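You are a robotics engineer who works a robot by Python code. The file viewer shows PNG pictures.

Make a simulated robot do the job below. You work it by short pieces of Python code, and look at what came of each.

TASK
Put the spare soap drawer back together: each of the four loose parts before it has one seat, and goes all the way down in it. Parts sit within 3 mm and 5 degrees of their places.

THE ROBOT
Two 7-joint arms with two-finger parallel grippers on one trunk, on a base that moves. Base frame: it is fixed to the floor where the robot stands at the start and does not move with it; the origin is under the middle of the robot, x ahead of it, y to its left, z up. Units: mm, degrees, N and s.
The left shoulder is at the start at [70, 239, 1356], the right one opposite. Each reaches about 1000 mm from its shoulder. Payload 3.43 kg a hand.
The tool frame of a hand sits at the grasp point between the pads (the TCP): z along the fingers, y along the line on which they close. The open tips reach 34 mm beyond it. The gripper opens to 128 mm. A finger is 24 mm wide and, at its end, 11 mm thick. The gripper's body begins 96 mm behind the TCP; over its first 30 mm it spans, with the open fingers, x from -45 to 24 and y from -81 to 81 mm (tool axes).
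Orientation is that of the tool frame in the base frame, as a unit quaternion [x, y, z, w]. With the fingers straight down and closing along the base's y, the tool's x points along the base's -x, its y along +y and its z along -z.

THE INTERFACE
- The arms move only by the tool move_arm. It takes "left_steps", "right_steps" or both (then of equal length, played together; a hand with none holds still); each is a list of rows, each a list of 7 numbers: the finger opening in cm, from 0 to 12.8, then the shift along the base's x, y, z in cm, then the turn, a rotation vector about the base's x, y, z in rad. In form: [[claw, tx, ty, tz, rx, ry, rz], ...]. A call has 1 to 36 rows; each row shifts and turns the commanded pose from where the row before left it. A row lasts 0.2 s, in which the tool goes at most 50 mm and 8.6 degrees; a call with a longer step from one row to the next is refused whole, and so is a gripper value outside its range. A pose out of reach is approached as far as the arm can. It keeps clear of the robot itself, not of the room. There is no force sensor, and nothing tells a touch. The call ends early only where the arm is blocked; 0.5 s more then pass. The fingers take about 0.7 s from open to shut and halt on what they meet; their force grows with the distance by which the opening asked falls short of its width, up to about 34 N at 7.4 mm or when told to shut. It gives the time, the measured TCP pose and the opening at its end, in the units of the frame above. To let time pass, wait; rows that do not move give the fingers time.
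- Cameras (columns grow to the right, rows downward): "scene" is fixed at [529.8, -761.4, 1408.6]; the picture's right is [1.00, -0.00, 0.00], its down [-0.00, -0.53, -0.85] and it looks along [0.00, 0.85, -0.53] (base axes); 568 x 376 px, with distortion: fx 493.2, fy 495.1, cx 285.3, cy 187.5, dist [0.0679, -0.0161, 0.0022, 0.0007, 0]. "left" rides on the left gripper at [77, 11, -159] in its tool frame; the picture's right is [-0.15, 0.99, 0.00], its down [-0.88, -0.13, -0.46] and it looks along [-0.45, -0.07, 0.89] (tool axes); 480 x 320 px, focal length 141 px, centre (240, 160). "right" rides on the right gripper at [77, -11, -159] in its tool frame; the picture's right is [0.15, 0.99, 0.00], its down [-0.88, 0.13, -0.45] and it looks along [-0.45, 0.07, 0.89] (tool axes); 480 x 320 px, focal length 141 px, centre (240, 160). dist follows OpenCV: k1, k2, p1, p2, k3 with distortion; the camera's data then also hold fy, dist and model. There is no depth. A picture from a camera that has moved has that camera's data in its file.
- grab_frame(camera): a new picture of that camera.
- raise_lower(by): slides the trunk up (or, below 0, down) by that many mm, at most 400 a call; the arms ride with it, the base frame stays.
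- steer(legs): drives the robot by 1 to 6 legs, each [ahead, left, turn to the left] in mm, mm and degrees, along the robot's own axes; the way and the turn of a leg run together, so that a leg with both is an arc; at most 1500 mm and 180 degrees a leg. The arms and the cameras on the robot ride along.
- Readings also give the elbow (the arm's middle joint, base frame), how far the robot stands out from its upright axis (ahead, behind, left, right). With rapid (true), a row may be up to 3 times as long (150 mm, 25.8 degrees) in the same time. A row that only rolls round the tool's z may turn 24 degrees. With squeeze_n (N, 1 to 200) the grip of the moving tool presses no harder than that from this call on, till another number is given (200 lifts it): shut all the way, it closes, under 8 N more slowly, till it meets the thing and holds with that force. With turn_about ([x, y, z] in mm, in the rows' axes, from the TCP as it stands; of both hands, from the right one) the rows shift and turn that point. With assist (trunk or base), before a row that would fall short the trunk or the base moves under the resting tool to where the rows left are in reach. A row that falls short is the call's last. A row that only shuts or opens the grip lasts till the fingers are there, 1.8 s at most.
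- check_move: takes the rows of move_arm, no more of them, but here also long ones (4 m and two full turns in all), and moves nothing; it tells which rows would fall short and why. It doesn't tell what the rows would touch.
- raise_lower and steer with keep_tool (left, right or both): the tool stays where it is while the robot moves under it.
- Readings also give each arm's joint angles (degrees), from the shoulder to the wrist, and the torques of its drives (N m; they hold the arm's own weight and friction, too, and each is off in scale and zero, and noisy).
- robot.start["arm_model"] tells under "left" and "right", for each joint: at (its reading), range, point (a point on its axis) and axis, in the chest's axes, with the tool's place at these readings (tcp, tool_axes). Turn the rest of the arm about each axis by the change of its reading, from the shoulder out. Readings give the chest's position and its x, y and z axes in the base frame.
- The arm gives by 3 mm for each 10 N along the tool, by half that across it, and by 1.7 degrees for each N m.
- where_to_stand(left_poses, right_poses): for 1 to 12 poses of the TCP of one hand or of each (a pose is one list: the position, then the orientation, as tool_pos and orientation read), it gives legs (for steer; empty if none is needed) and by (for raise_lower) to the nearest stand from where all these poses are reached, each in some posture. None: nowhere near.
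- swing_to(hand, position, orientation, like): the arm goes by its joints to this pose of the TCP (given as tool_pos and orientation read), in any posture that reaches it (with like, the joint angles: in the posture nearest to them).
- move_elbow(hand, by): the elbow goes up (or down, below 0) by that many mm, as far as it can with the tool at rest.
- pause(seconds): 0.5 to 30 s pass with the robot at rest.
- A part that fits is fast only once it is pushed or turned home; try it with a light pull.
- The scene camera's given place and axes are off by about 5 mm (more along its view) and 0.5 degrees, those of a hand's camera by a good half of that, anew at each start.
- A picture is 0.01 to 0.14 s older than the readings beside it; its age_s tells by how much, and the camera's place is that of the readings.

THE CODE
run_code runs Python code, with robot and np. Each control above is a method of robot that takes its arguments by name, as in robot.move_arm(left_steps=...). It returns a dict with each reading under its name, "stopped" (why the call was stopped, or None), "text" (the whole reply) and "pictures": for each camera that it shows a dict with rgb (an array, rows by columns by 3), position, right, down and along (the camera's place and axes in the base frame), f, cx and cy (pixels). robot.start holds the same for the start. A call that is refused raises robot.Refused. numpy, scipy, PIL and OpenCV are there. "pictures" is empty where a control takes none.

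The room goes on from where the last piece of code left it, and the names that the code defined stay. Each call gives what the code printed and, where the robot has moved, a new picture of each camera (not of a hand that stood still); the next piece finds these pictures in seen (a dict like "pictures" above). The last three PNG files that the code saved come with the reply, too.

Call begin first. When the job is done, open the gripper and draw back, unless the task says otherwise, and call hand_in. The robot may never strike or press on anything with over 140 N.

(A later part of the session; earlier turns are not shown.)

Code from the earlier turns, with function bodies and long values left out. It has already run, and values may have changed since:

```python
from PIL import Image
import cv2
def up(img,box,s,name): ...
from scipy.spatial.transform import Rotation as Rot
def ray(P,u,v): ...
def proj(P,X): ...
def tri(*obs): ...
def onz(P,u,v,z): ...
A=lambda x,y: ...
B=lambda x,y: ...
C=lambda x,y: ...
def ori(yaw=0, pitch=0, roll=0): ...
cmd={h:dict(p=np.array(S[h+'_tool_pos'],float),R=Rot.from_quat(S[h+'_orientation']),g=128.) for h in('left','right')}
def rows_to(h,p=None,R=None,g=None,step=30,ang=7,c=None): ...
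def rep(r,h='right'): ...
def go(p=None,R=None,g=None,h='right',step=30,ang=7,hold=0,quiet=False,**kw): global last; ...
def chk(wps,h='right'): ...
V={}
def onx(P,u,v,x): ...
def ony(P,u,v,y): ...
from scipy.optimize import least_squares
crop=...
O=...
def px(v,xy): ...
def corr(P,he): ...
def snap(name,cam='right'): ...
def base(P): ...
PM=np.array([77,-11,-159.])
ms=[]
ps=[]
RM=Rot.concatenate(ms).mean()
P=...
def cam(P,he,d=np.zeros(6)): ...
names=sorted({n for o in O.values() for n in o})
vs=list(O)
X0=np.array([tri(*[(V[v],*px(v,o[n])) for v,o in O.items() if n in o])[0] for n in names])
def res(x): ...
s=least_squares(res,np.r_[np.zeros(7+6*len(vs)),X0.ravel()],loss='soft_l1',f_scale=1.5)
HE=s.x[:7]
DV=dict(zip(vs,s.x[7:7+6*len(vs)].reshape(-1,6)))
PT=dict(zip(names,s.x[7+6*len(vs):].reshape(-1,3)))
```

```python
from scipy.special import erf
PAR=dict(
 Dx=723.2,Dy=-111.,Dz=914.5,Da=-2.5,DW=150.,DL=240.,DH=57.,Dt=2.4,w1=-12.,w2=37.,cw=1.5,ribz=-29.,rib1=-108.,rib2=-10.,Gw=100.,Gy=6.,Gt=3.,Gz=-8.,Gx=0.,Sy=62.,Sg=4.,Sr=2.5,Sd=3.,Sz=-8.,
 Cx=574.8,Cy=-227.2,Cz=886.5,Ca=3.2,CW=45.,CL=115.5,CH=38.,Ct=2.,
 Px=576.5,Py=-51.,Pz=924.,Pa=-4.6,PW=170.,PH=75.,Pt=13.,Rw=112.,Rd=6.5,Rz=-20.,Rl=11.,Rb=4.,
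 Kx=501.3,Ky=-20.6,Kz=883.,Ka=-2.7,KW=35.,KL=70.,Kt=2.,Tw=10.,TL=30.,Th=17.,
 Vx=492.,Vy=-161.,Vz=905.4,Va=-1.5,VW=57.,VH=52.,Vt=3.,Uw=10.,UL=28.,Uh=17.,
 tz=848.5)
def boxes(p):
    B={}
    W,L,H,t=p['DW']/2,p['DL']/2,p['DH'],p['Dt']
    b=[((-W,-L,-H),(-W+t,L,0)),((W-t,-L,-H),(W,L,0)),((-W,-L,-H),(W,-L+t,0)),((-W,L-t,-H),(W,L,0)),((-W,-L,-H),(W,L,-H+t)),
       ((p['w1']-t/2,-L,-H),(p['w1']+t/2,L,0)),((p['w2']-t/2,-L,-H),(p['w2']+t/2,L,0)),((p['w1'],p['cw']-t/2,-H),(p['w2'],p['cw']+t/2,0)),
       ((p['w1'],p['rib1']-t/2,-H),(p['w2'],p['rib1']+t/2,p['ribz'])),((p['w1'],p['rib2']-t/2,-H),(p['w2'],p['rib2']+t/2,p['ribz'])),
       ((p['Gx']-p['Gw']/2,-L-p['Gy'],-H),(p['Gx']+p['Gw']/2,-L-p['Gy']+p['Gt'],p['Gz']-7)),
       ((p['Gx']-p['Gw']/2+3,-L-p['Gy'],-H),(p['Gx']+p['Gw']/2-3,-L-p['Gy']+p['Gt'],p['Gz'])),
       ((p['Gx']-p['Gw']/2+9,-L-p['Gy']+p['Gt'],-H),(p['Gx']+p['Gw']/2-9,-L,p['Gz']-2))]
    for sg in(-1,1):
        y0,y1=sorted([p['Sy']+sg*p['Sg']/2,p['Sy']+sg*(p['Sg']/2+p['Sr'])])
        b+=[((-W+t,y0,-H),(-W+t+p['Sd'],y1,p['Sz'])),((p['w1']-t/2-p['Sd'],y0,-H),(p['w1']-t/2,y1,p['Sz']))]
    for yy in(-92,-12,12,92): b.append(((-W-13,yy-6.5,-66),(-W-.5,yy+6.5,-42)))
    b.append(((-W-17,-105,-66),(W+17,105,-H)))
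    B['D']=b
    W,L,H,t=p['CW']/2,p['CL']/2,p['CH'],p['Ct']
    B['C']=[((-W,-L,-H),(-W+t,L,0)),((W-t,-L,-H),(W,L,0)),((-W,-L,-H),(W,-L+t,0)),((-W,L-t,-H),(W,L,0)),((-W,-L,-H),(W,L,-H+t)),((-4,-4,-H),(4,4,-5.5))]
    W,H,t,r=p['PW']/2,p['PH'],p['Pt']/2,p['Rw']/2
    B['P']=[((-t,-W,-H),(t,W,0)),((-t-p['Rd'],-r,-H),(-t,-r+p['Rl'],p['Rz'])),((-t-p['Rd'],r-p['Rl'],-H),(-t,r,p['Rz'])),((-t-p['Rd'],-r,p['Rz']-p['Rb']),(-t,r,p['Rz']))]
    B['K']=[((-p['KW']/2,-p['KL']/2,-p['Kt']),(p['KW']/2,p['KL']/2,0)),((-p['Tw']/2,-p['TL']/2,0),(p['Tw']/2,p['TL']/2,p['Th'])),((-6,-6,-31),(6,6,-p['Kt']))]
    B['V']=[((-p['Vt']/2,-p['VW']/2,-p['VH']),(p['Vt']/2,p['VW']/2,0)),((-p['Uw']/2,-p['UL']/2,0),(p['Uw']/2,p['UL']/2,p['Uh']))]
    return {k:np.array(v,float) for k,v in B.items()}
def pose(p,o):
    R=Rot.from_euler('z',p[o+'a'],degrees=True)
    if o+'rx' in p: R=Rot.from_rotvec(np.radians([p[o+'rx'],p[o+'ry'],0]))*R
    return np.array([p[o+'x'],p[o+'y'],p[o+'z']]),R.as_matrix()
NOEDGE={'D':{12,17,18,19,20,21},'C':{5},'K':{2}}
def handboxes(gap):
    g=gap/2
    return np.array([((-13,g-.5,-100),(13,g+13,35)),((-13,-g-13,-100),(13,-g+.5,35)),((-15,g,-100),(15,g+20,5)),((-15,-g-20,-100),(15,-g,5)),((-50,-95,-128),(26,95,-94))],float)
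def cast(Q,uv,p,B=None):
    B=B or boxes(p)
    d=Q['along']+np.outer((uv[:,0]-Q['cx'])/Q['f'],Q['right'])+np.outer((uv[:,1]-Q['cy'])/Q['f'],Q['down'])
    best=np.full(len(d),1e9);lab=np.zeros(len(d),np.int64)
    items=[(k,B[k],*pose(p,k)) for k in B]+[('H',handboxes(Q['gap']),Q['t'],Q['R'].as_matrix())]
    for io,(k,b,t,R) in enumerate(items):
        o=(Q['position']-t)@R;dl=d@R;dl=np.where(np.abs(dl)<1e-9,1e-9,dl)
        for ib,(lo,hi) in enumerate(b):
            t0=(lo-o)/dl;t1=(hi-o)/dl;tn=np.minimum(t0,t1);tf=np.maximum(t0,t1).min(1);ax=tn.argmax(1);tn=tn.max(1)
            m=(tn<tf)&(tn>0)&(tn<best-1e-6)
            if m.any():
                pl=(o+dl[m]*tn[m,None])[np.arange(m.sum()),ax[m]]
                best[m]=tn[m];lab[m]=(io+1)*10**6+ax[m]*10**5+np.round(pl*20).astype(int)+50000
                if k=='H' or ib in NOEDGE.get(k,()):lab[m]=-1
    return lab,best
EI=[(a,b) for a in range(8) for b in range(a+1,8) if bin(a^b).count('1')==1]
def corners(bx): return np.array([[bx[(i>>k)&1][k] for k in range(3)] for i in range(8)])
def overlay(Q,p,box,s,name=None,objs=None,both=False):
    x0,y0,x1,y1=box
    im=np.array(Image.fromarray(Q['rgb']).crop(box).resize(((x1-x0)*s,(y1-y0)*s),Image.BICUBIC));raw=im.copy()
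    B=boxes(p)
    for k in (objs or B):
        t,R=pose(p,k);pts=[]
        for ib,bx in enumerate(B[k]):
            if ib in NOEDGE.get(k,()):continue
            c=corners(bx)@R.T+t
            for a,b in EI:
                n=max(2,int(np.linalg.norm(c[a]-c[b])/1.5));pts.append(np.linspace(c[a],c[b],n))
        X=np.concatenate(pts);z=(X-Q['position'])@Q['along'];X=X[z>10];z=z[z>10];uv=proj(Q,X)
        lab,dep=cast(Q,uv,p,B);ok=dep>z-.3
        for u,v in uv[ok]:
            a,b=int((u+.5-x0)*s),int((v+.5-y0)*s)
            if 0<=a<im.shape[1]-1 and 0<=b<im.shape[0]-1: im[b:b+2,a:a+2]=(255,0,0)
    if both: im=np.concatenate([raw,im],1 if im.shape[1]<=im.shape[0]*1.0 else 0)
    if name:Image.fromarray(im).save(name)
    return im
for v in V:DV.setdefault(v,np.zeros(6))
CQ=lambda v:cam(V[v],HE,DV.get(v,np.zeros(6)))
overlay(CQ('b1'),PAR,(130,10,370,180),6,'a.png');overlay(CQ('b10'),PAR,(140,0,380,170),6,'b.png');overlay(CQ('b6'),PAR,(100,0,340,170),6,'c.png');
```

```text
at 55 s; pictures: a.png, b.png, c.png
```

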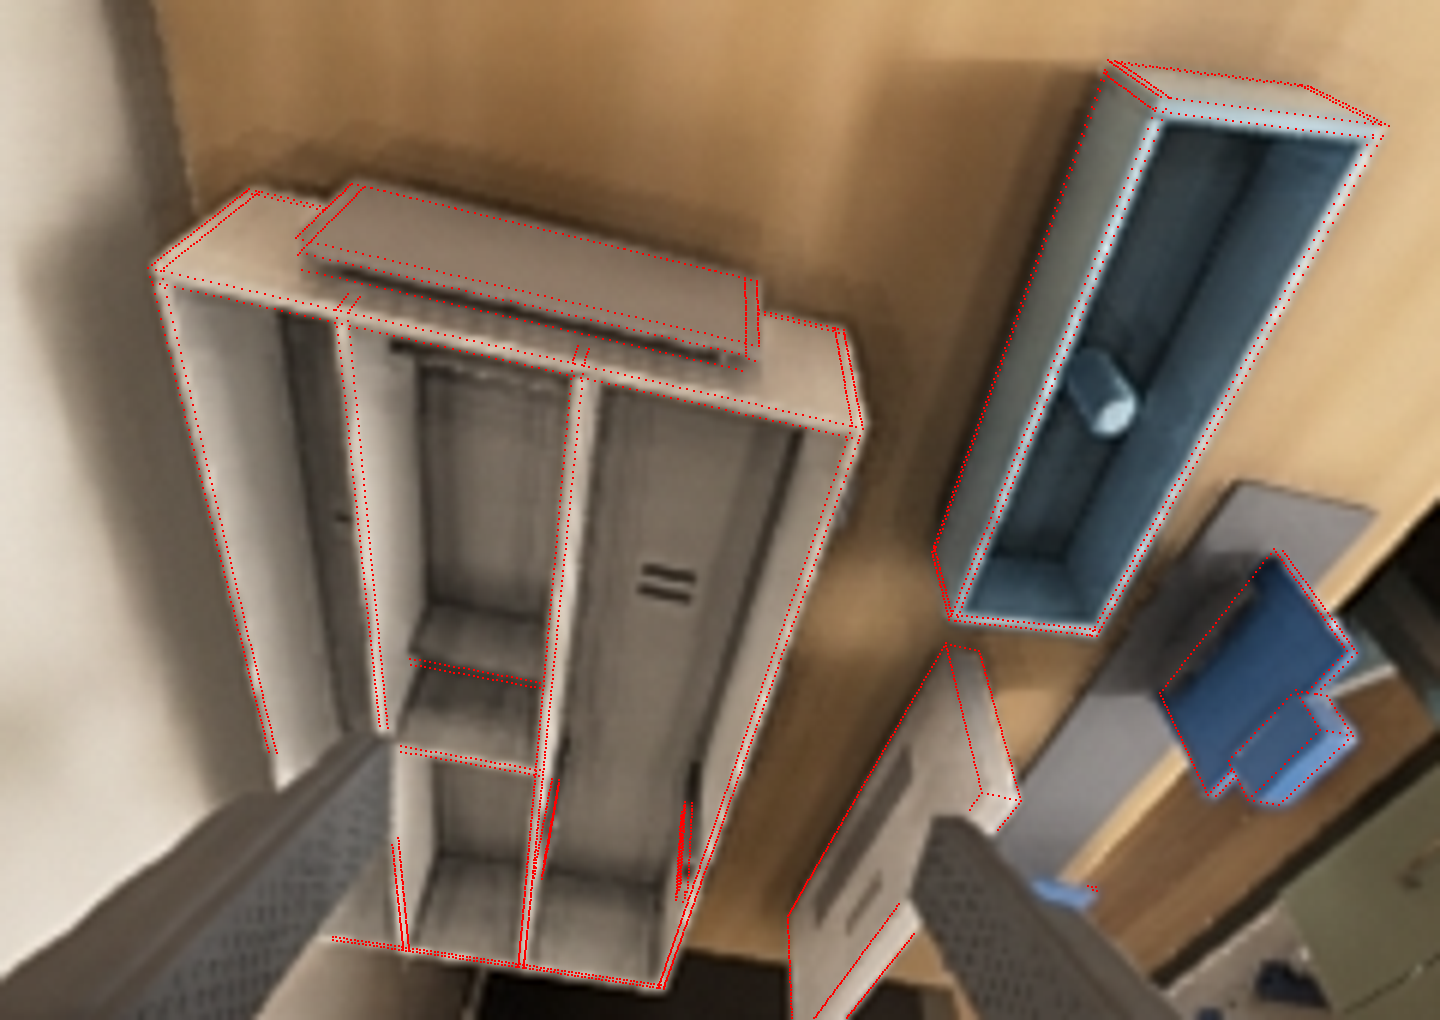

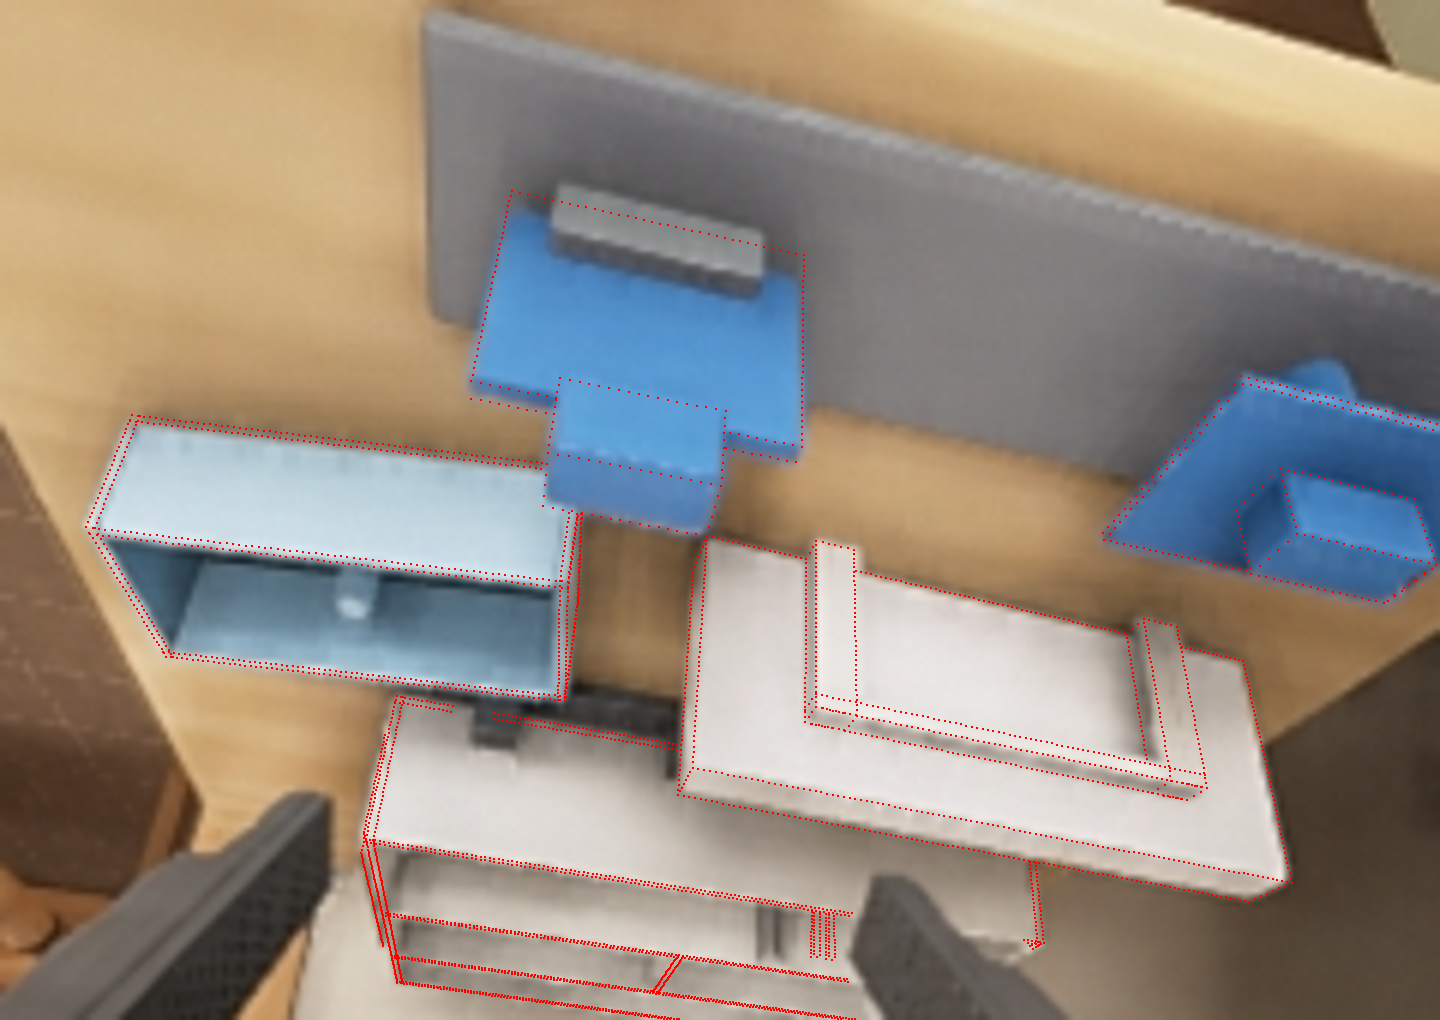

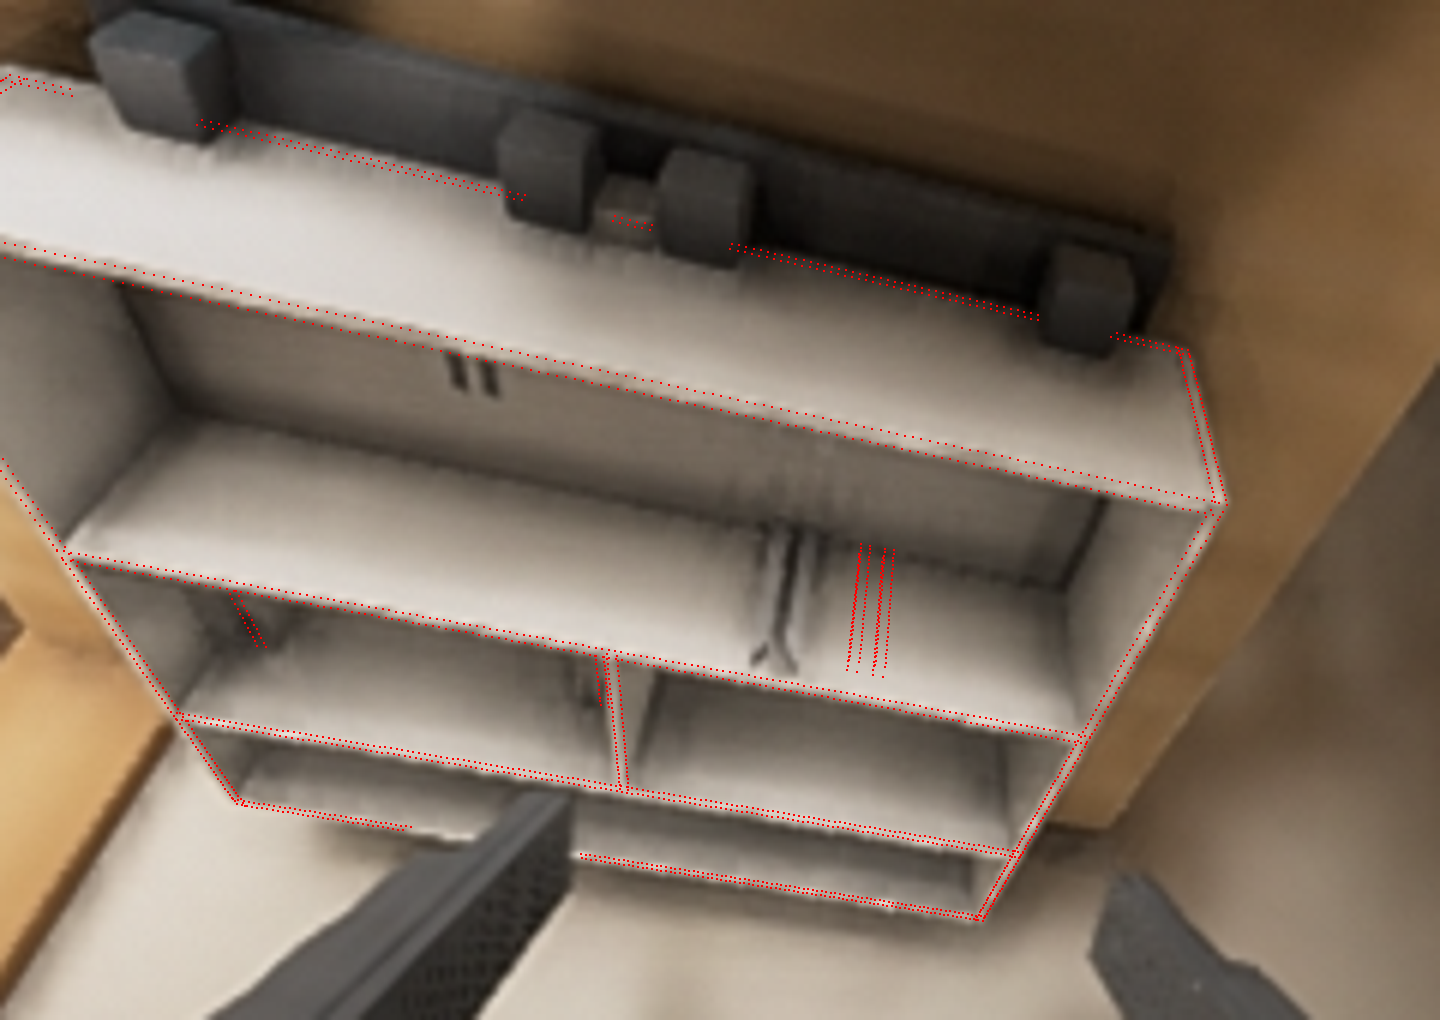

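```python
import time
PAR.update(Sy=41.,Sr=3.,Sd=4.,rib1=-107.,rib2=-12.,ribz=-28.,Vrx=0.,Vry=-2.,VH=53.5,Krx=0.,Kry=0.,Vx=491.5)
SS=np.arange(-4.5,4.51,.1)
def measure(Q,p,objs,rng=1.5,sig=.62,clen=9):
    B=boxes(p);img=Q['rgb'].astype(float);H,W=img.shape[:2];ch=[]
    for k in objs:
        t,R=pose(p,k);seen_=set()
        for ib,bx in enumerate(B[k]):
            if ib in NOEDGE.get(k,()):continue
            cl=corners(bx);c=cl@R.T+t
            for a,b in EI:
                key=tuple(np.r_[cl[a],cl[b]].round(2))
                if key in seen_:continue
                seen_.add(key)
                if min((c[a]-Q['position'])@Q['along'],(c[b]-Q['position'])@Q['along'])<15:continue
                ua,ub=proj(Q,c[[a,b]]);Lp=np.linalg.norm(ub-ua)
                if Lp<6:continue
                n=max(1,min(int(Lp/clen),14))
                e=(ub-ua)/Lp;nn=np.array([-e[1],e[0]])
                for f in (np.arange(n)+.5)/n:
                    X=c[a]+(c[b]-c[a])*f;u=proj(Q,X)[0]
                    if 5<u[0]<W-6 and 5<u[1]<H-6: ch.append((k,ib,a,b,f,u,e,nn,min(clen,Lp/n-2)/2,(X-Q['position'])@Q['along']))
    if not ch:return []
    U=np.array([c[5] for c in ch]);N=np.array([c[7] for c in ch]);Z=np.array([c[9] for c in ch])
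    la,da=cast(Q,U+.03*N,p,B);lb,db=cast(Q,U-.03*N,p,B)
    ok=(la!=lb)&(np.abs(np.minimum(da,db)-Z)<1.5)&(la!=-1)&(lb!=-1)
    ch=[c for c,o in zip(ch,ok) if o]
    if not ch:return []
    uv=np.concatenate([c[5]+np.outer(SS+.05,c[7])+sg*c[8]*.8*c[6] for c in ch for sg in(0,-1,1)])
    lab=cast(Q,uv,p,B)[0].reshape(len(ch),3,-1);out=[]
    ds=np.arange(-rng,rng+.01,.1)
    for c,l in zip(ch,lab):
        if (l==-1).any() or (l[1]!=l[0]).mean()>.1 or (l[2]!=l[0]).mean()>.1:continue
        bnd=SS[1:][l[0][1:]!=l[0][:-1]]
        if not len(bnd) or np.abs(bnd).min()>.11:continue
        bnd[np.abs(bnd).argmin()]=0
        bnd=bnd[np.abs(bnd)<3.8]
        # drop slivers
        keep=[0.]
        for b_ in sorted(bnd,key=abs):
            if min(abs(b_-q) for q in keep)>.35:keep.append(b_)
        bnd=np.sort(keep)
        if len(bnd)>3:continue
        u=c[5];x0,y0=int(u[0]),int(u[1])
        yy,xx=np.mgrid[max(0,y0-8):min(H,y0+10),max(0,x0-8):min(W,x0+10)];d=np.stack([xx-u[0],yy-u[1]],-1)
        s=d@c[7];m=(np.abs(d@c[6])<c[8])&(np.abs(s)<3.2);s=s[m];I=img[yy[m],xx[m]]
        if len(s)<18:continue
        Ph=.5+.5*erf((s[None,:,None]-bnd[None,None,:]-ds[:,None,None])/sig/2**.5)
        A_=np.concatenate([np.ones(Ph.shape[:2]+(1,)),Ph],2)
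        G=A_.transpose(0,2,1)@A_+np.diag([0]+[.02]*len(bnd));bb=A_.transpose(0,2,1)@I;co=np.linalg.solve(G,bb)
        E=(I**2).sum()-(co*bb).sum((1,2));i=E.argmin()
        if i in(0,len(ds)-1):continue
        cv=(E[i-1]+E[i+1]-2*E[i])/.01;dl=ds[i]-(E[i+1]-E[i-1])/.2/cv
        con=np.linalg.norm(co[i][1+list(bnd).index(0.)])
        if con<14:continue
        sd=np.sqrt(2*E[i]/len(s)/cv*3+.12**2+(3/con)**2)*np.sqrt(len(bnd))
        if sd>.8:continue
        out.append((c[0],c[1],c[2],c[3],c[4],u+dl*c[7],c[7],sd,dl))
    return out
def pack(M):
    D={}
    for k in {m[0] for m in M}:
        mm=[m for m in M if m[0]==k]
        D[k]=dict(ib=np.array([m[1] for m in mm]),w=np.array([[((m[2]>>j)&1)*(1-m[4])+((m[3]>>j)&1)*m[4] for j in range(3)] for m in mm]),u=np.array([m[5] for m in mm]),n=np.array([m[6] for m in mm]),sd=np.array([m[7] for m in mm]))
    return D
def eres(Q,D,p,B):
    out=[np.zeros(0)]
    for k,d in D.items():
        t,R=pose(p,k);b=B[k][d['ib']];X=(b[:,0]+(b[:,1]-b[:,0])*d['w'])@R.T+t
        out.append(((proj(Q,X)-d['u'])*d['n']).sum(1)/d['sd'])
    return np.concatenate(out)
def ba(vs,free,rng=1.5,prior=2.):
    global HE
    M={v:pack(measure(CQ(v),PAR,'DCPKV',rng)) for v in vs}
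    p0=np.array([PAR[k] for k in free]);nf=len(free)
    def f(x):
        p=dict(PAR);p.update(zip(free,x[7:7+nf]));B=boxes(p);D=x[7+nf:].reshape(-1,6);he=x[:7]
        return np.r_[np.concatenate([eres(cam(V[v],he,d),M[v],p,B) for v,d in zip(vs,D)])/1.5,(x[7:7+nf]-p0)/prior,he[:3]/2,he[3:6]/.3,he[6]/.1,(D[:,:3]/.55).ravel(),(D[:,3:]/.08).ravel()]
    s=least_squares(f,np.r_[HE,p0,np.concatenate([DV[v] for v in vs])],loss='soft_l1',max_nfev=8)
    HE=s.x[:7];PAR.update(zip(free,map(float,s.x[7:7+nf])))
    for v,d in zip(vs,s.x[7+nf:].reshape(-1,6)):DV[v]=d
    sd=np.sqrt(np.diag(np.linalg.inv(s.jac.T@s.jac)))
    print(len(s.fun),'rms',np.sqrt(np.mean(s.fun**2)).round(2),'HE',HE.round(2),sd[:7].round(2))
    return dict(zip(free,sd[7:7+nf]))
t=time.time()
free=[k for k in PAR if k not in('tz','VH','Rb','Sr','Sd','Sz','Sg','Gt')]
for it in range(3):
    sd=ba(list(V),free);print(time.time()-t)
print(', '.join('%s %.2f±%.2f'%(k,PAR[k],sd[k]) for k in free))
```

```text
3167 rms 1.07 HE [-0.12 -1.92  0.32 -0.2   0.23  0.12 -0.09] [0.29 0.25 0.5  0.04 0.05 0.05 0.08]
33.35046339035034
3219 rms 1.03 HE [-0.23 -1.92  0.24 -0.18  0.24  0.12 -0.06] [0.28 0.24 0.49 0.04 0.05 0.05 0.07]
62.269813537597656
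3210 rms 1.03 HE [-0.46 -1.94  0.05 -0.15  0.26  0.11 -0.08] [0.27 0.24 0.49 0.04 0.05 0.05 0.07]
87.9488251209259
Dx 722.55±0.22, Dy -111.50±0.20, Dz 915.09±0.40, Da -2.70±0.07, DW 150.13±0.25, DL 240.47±0.37, DH 58.09±0.19, Dt 2.59±0.04, w1 -11.82±0.07, w2 38.40±0.09, cw 1.42±0.14, ribz -27.51±0.38, rib1 -106.49±0.29, rib2 -11.60±0.39, Gw 100.24±0.31, Gy 6.30±0.11, Gz -7.60±0.38, Gx 0.04±0.14, Sy 40.69±0.33, Cx 574.48±0.21, Cy -227.22±0.22, Cz 886.85±0.41, Ca 3.22±0.08, CW 44.80±0.10, CL 114.86±0.20, CH 35.49±0.14, Ct 2.34±0.04, Px 575.70±0.22, Py -51.23±0.22, Pz 924.62±0.41, Pa -4.69±0.07, PW 168.61±0.29, PH 74.04±0.19, Pt 12.90±0.07, Rw 111.61±0.34, Rd 6.55±0.09, Rz -19.64±0.14, Rl 12.98±0.26, Kx 501.06±0.30, Ky -20.90±0.29, Kz 884.05±0.44, Ka -2.56±0.14, KW 34.98±0.13, KL 69.86±0.20, Kt 2.53±0.25, Tw 10.78±0.19, TL 28.50±0.40, Th 17.46±0.26, Vx 491.27±0.28, Vy -160.99±0.25, Vz 906.14±0.44, Va -2.87±0.26, VW 57.50±0.21, Vt 2.67±0.20, Uw 10.23±0.19, UL 27.90±0.34, Uh 17.91±0.21, Vrx 0.01±0.22, Vry -3.33±0.20, Krx 0.24±0.26, Kry -0.58±0.28
at 55 s; pictures: none, as the robot has not moved
```

```python
def drawpts(Q,X,box,s,name,im=None):
    x0,y0,x1,y1=box
    if im is None: im=np.array(Image.fromarray(Q['rgb']).crop(box).resize(((x1-x0)*s,(y1-y0)*s),Image.BICUBIC))
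    for u,v in proj(Q,X):
        cv2.circle(im,(int((u+.5-x0)*s),int((v+.5-y0)*s)),2,(0,255,0),-1)
    Image.fromarray(im).save(name)
Q=CQ('b5')
T=np.array([[x,y,z] for y in(-64,64) for x,z in[(12,34),(6,34),(0,34),(-6,34),(-12,34),(12,24),(12,14),(12,4),(-12,24),(-12,14)]]+[[12,y,34] for y in(-75,75)])
drawpts(Q,Q['t']+Q['R'].apply(T),(160,120,320,190),9,'a.png')
overlay(CQ('b6'),PAR,(190,70,260,130),16,'b.png')
overlay(CQ('b5'),PAR,(200,0,290,150),8,'c.png',both=True)
for v in V:print(v,(V[v]['t0']+DV[v][:3]-V[v]['cp']).round(1),DV[v].round(2),np.degrees((CQ(v)['R']*V[v]['cR'].inv()).as_rotvec()).round(2))
```

```text
a1 [-1.6  3.3  1.7] [-0.06 -0.13 -0.05  0.01  0.   -0.08] [ 0.1   0.09 -0.05]
a2 [-2.   3.   2.7] [-0.03 -0.23  0.46 -0.02  0.03  0.02] [0.07 0.08 0.03]
a3 [-1.1  3.5  2.4] [-0.31 -0.17 -0.49  0.    0.02  0.05] [ 0.03  0.13 -0.  ]
a4 [-1.1  3.   1.2] [-0.11  0.22  0.27  0.   -0.03  0.06] [0.07 0.07 0.  ]
a5 [-1.   2.2  1.7] [ 0.38 -0.4   0.44 -0.   -0.    0.02] [ 0.01 -0.01  0.02]
a6 [-1.9  2.3  1.5] [ 0.55  0.22 -0.02 -0.03 -0.01  0.05] [-0.01  0.15 -0.09]
a7 [-2.4  2.   1.5] [ 0.68  0.25 -0.53  0.06 -0.04 -0.03] [ 0.15  0.11 -0.04]
a8 [-2.1  1.6  2. ] [ 0.19  0.29 -0.16  0.01  0.01  0.01] [ 0.22  0.2  -0.13]
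a9 [-1.7  2.4  1.6] [-1.78  0.05 -0.3  -0.05  0.01 -0.  ] [ 0.23  0.13 -0.1 ]
a10 [-1.8  2.2  1.6] [-0.18  0.02 -0.03  0.03  0.05 -0.04] [ 0.03 -0.19 -0.04]
a11 [-0.7  1.7  1.2] [ 0.23  0.28 -0.19  0.01 -0.01 -0.  ] [ 0.36  0.15 -0.1 ]
a12 [-1.4  0.6  2.8] [-0.09 -0.25  0.07 -0.01  0.02 -0.01] [0.24 0.17 0.06]
b1 [-0.9  1.1  2. ] [ 0.42  0.36  0.17 -0.04  0.   -0.  ] [-0.03 -0.02  0.04]
b2 [-1.8  2.4  2. ] [-0.39  0.17  0.05 -0.14 -0.07 -0.06] [ 0.11 -0.31 -0.33]
b3 [-1.8  2.5  1.5] [ 0.1  -0.23  0.29 -0.15 -0.09  0.03] [-0.05 -0.05 -0.18]
b4 [-3.5  1.6  1.6] [-0.03 -0.48  0.23 -0.07  0.03 -0.12] [ 0.03  0.32 -0.13]
b5 [-2.6  1.7  1.9] [ 0.14  0.07 -0.65 -0.02 -0.04 -0.02] [ 0.25  0.01 -0.27]
b6 [-2.8  2.3  2. ] [ 0.69  0.08 -0.18 -0.05 -0.09  0.05] [-0.03 -0.11 -0.41]
b7 [-3.3  1.5  2.1] [-1.08  0.54  0.58  0.01 -0.32 -0.01] [ 0.11 -0.18 -0.26]
b8 [-4.   1.8  2.4] [-1.23 -0.28 -0.22  0.03 -0.34 -0.03] [ 0.05 -0.17 -0.21]
b9 [-2.8  1.7  3.1] [ 0.15  0.21  1.02  0.16  0.06 -0.01] [ 0.29 -0.04 -0.17]
b10 [-2.2  1.3  1.8] [-0.01 -1.19 -1.04  0.15  0.01  0.03] [ 0.36  0.02 -0.13]
at 55 s; pictures: a.png, b.png, c.png
```

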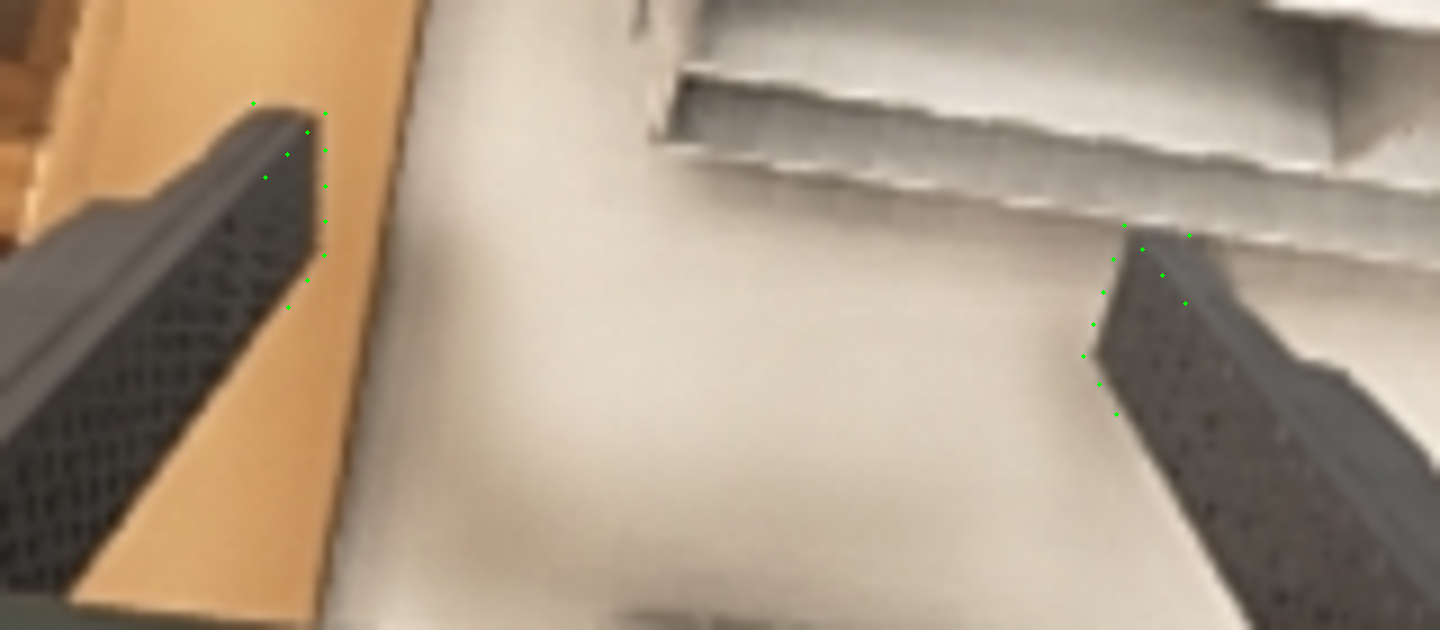

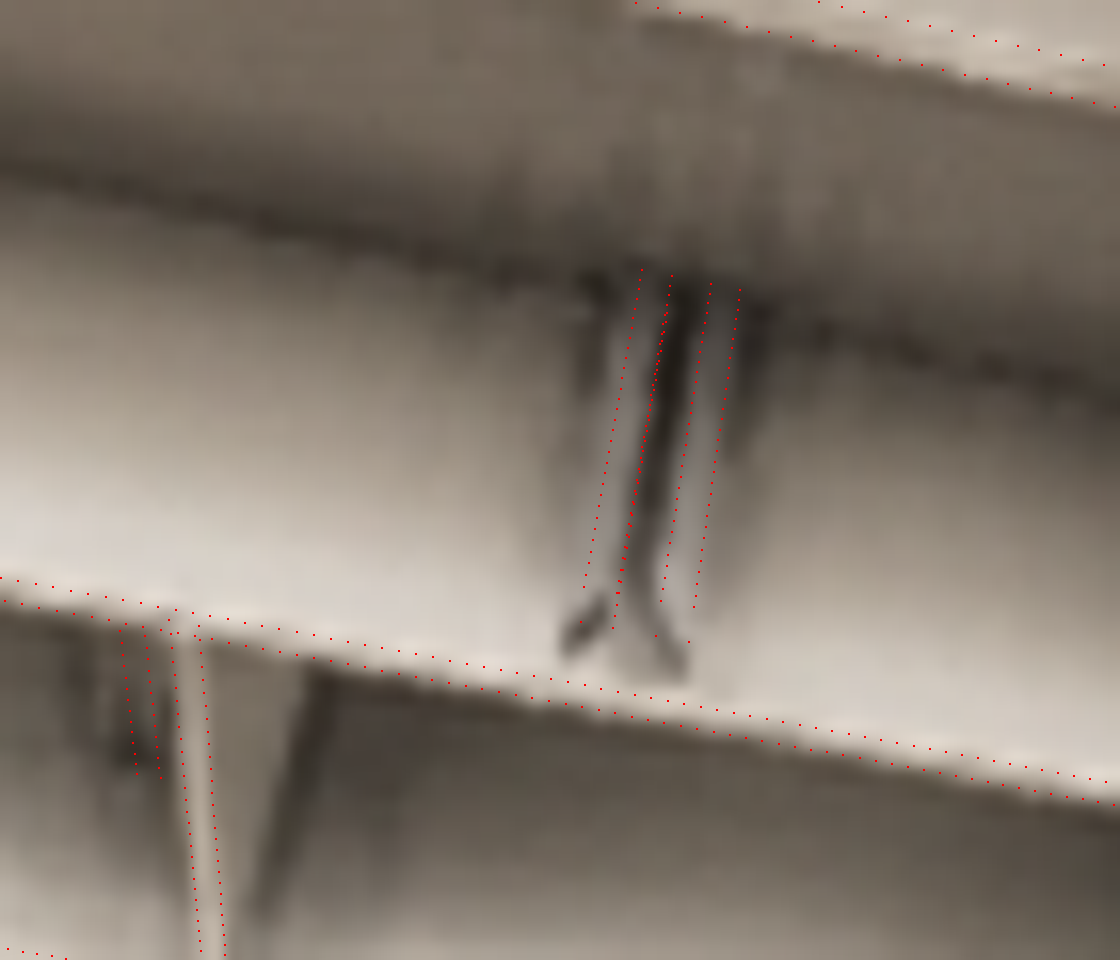

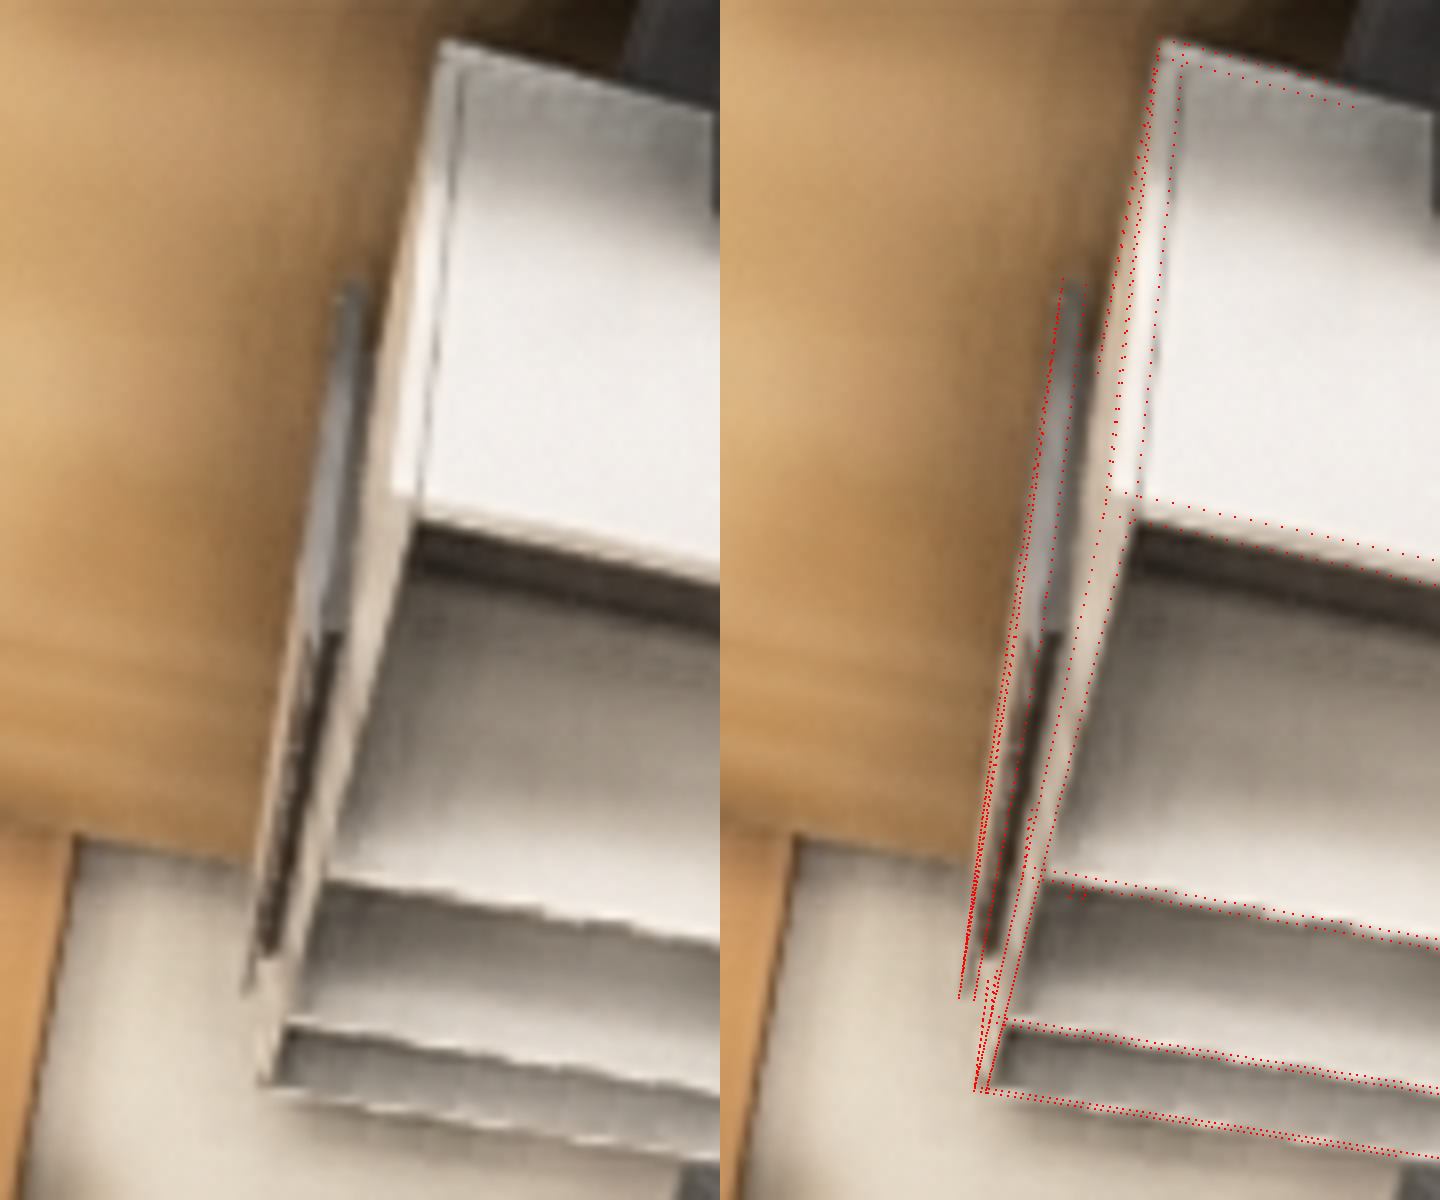

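```python
PAR['Sy']=40.4
for o in 'CP':PAR[o+'rx']=0.;PAR[o+'ry']=0.
OFF=np.array([-2.,2.,1.8])
HELD={}   # obj -> (t,R) in the tool frame
def setpose(p,o,t,R):
    # R = Rxy*Rz
    z=R.apply([0,0,1]);ax=np.cross([0,0,1],z);n=np.linalg.norm(ax);rv=ax/n*np.arcsin(n) if n>1e-9 else np.zeros(3)
    a=(Rot.from_rotvec(rv).inv()*R).as_rotvec()[2]
    p.update({o+'x':t[0],o+'y':t[1],o+'z':t[2],o+'a':np.degrees(a),o+'rx':np.degrees(rv[0]),o+'ry':np.degrees(rv[1])})
def getpose(p,o):
    t,R=pose(p,o);return t,Rot.from_matrix(R)
def inD(o,p=None):
    p=p or PAR;t,R=getpose(p,o);td,Rd=getpose(p,'D');q={};setpose(q,'',Rd.inv().apply(t-td),Rd.inv()*R)
    return {k:round(float(v),2) for k,v in q.items()}
def look(name,held=None,hs=(1.5,1.5,.7,.7,.7,.7),static='DCPKV',free=(),fs=1.,its=3,rng=2.,verbose=True):
    """picture + fit of the hand's pose (and of the held part's pose in the hand, hs = prior sd in base axes)"""
    P=snap(name);P['t0'],P['R0']=base(P);d=np.zeros(6);e=np.zeros(6);free=list(free);f0=np.array([PAR[k] for k in free]);fv=f0.copy()
    objs=''.join(sorted(set(static+(held or ''))))
    def mk(x):
        Q=cam(P,HE,x[:6]);p=dict(PAR);p.update(zip(free,x[12:]))
        if held:
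            th,Rh=HELD[held];setpose(p,held,Q['t']+Q['R'].apply(th)+x[6:9],Rot.from_rotvec(np.radians(x[9:12]))*Q['R']*Rh)
        return Q,p
    x=np.r_[d,e,fv]
    for it in range(its):
        Q,p=mk(x);M=pack(measure(Q,p,objs,rng if it<its-1 else 1.3))
        def f(x):
            Q,p=mk(x);return np.r_[eres(Q,M,p,boxes(p))/1.5,x[:3]/.55,x[3:6]/.1,x[6:12]/np.array(hs),(x[12:]-f0)/fs]
        s=least_squares(f,x,loss='soft_l1',max_nfev=12);x=s.x
    Q,p=mk(x);DV[name]=x[:6];sd=np.sqrt(np.diag(np.linalg.inv(s.jac.T@s.jac)))
    PAR.update(p);P['PAR']=dict(p)
    if held:
        t,R=getpose(p,held);HELD[held]=(Q['R'].inv().apply(t-Q['t']),Q['R'].inv()*R)
    if verbose:
        print(name,{k:len(m['sd']) for k,m in M.items()},'rms %.2f'%np.sqrt(np.mean(s.fun**2)),'hand',Q['t'].round(1),'-cmd',(Q['t']-P['cp']).round(1),'rot-cmd',np.degrees((Q['R']*P['cR'].inv()).as_rotvec()).round(2),'d',x[:3].round(1))
        if held:print('  held shift',x[6:12].round(2),'sd',sd[6:12].round(2),'in hand',HELD[held][0].round(1),'in drawer',inD(held))
        if free:print('  ',{k:(round(float(v),2),round(float(q),2)) for k,v,q in zip(free,x[12:],sd[12:])})
    return Q
def grab(o,Q):
    t,R=getpose(PAR,o);HELD[o]=(Q['R'].inv().apply(t-Q['t']),Q['R'].inv()*R)
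cup=np.array([PAR['Cx'],PAR['Cy'],PAR['Cz']])
r=go(cup+[0,0,90]-OFF,ori(PAR['Ca']))
r=go(cup+[0,0,44]-OFF,step=15,hold=2)
Q=look('c1');overlay(Q,PAR,(150,70,350,200),7,'a.png');print(cup)
```

```text
right pos [573.1, -227.4, 976.7] err [-3.4  1.8  1.7] rot err [-0.    0.11 -0.13] gap 128.0 q [95.3, 39.0, -120.5, 105.9, -93.7, 62.7, -116.4] elb [423.5, -485.7, 1368.2] stop None
right pos [573.7, -227.8, 930.9] err [-2.8  1.4  1.9] rot err [-0.    0.11 -0.13] gap 128.0 q [90.6, 37.7, -121.2, 102.8, -97.1, 59.9, -116.2] elb [426.9, -479.3, 1339.9] stop None
c1 {'V': 10, 'D': 2, 'K': 23, 'C': 32, 'P': 43} rms 1.17 hand [ 573.4 -227.5  930.4] -cmd [-3.1  1.8  1.3] rot-cmd [ 0.07  0.02 -0.31] d [-0.2 -0.2 -0.4]
[ 574.47803305 -227.21797112  886.84970987]
at 58 s; pictures: scene, right, a.png
```

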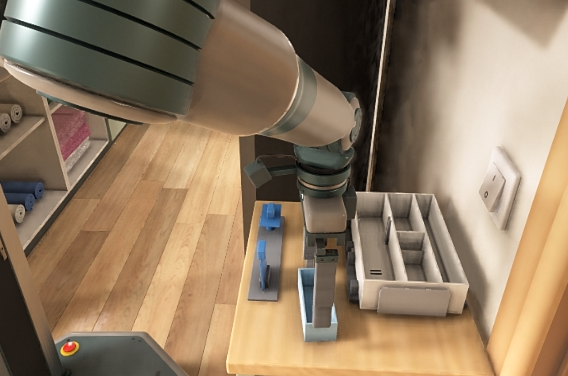

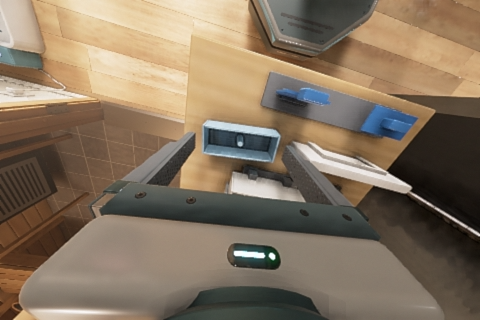

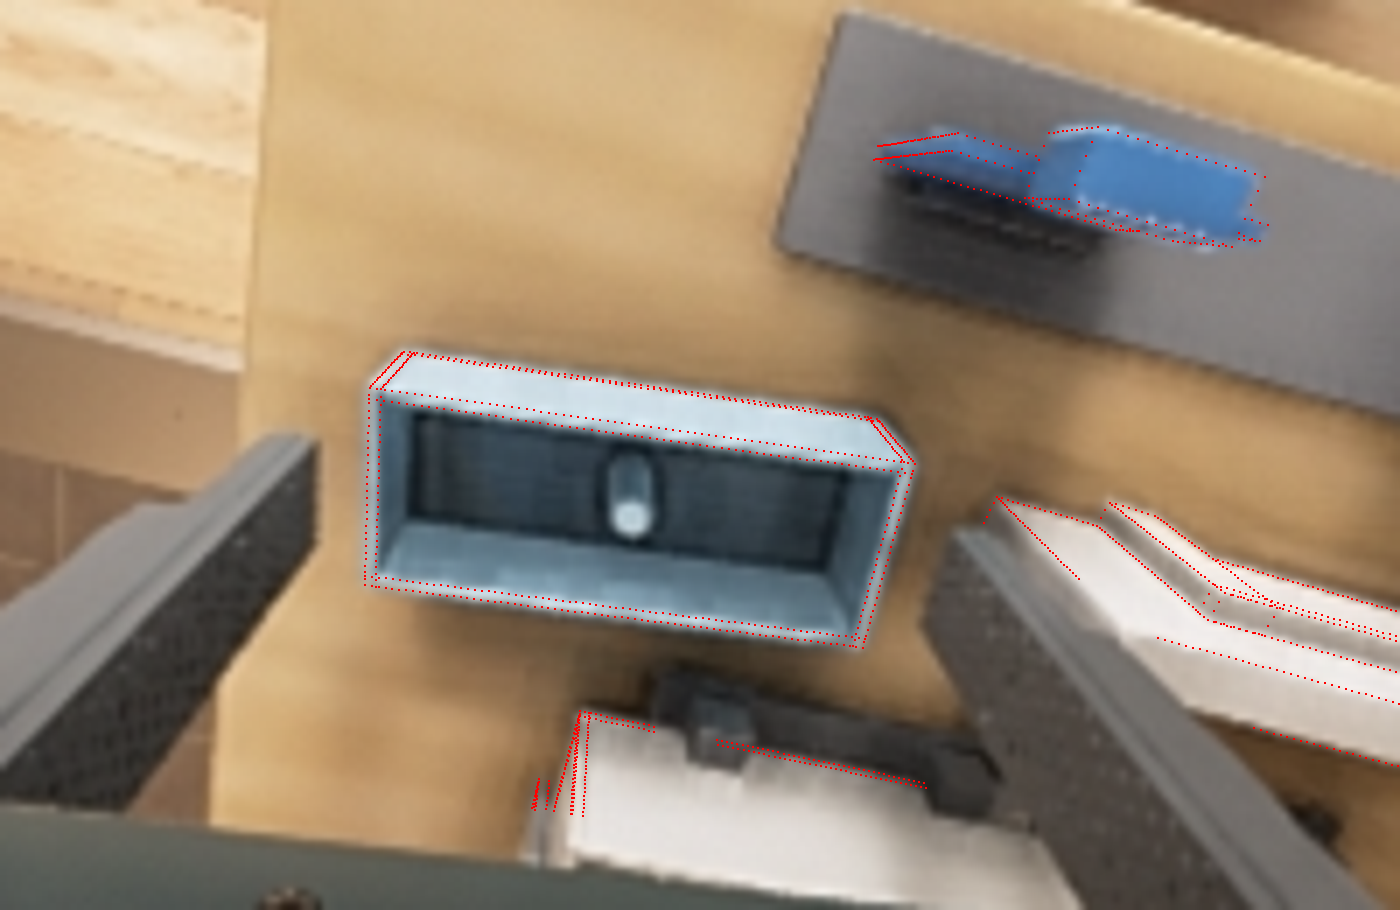

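```python
tgt=cup+[0,0,34-7.5]
r=go(cmd['right']['p']+tgt-Q['t'],ori(PAR['Ca']+.2),step=8,hold=2)
Q=look('c2');grab('C',Q)
r=go(g=0,squeeze_n=15,hold=3)
Q=look('c3',held='C',hs=(1,1,.3,.5,.5,.7))
r=go(cmd['right']['p']+[0,0,25],step=8,hold=2)
Q=look('c4',held='C',hs=(1,1,.5,.7,.7,.7));overlay(Q,PAR,(150,70,350,200),7,'a.png')
```

```text
right pos [574.6, -227.1, 916.0] err [-3.   1.9  4. ] rot err [-0.    0.11 -0.33] gap 128.0 q [88.8, 37.1, -121.4, 101.3, -98.2, 58.8, -116.3] elb [428.9, -474.8, 1331.9] stop None
c2 {'V': 10, 'D': 1, 'K': 22, 'C': 32, 'P': 45} rms 1.29 hand [ 574.  -227.1  913.4] -cmd [-3.5  1.8  1.4] rot-cmd [ 0.09 -0.03 -0.53] d [-0.2 -0.4 -0.8]
right pos [574.8, -226.8, 915.9] err [-2.8  2.2  3.9] rot err [ 0.   -0.11 -0.21] gap 114.9 q [88.7, 37.2, -121.3, 101.4, -98.6, 58.7, -116.2] elb [428.9, -474.8, 1331.9] stop None
c3 {'V': 9, 'D': 1, 'K': 20, 'C': 31, 'P': 43} rms 1.30 hand [ 574.5 -227.   914.1] -cmd [-3.1  2.   2.1] rot-cmd [ 0.02 -0.19 -0.27] d [ 0.   0.  -0.6]
  held shift [-0.04 -0.    0.1   0.08  0.49 -0.4 ] sd [0.15 1.   0.3  0.48 0.28 0.22] in hand [-0.4 -0.2 26.5] in drawer {'x': -142.03, 'y': -122.44, 'z': -27.51, 'a': 5.79, 'rx': 0.0, 'ry': 0.33}
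right pos [575.4, -227.6, 939.0] err [-2.2  1.4  2. ] rot err [ 0.   -0.11 -0.21] gap 114.9 q [92.2, 37.6, -122.4, 103.4, -96.4, 59.1, -116.1] elb [425.6, -481.9, 1352.3] stop None
c4 {'V': 6, 'D': 2, 'K': 22, 'C': 27, 'P': 46} rms 1.04 hand [ 574.8 -227.2  938. ] -cmd [-2.8  1.8  1. ] rot-cmd [ 0.11 -0.13 -0.25] d [-0.4 -0.1  0. ]
  held shift [-0.04 -0.    0.06  0.02  0.42 -0.02] sd [0.18 1.   0.45 0.65 0.27 0.24] in hand [-0.3 -0.2 26.4] in drawer {'x': -141.73, 'y': -122.57, 'z': -3.54, 'a': 5.78, 'rx': 0.08, 'ry': 0.82}
at 63 s; pictures: scene, right, a.png
```

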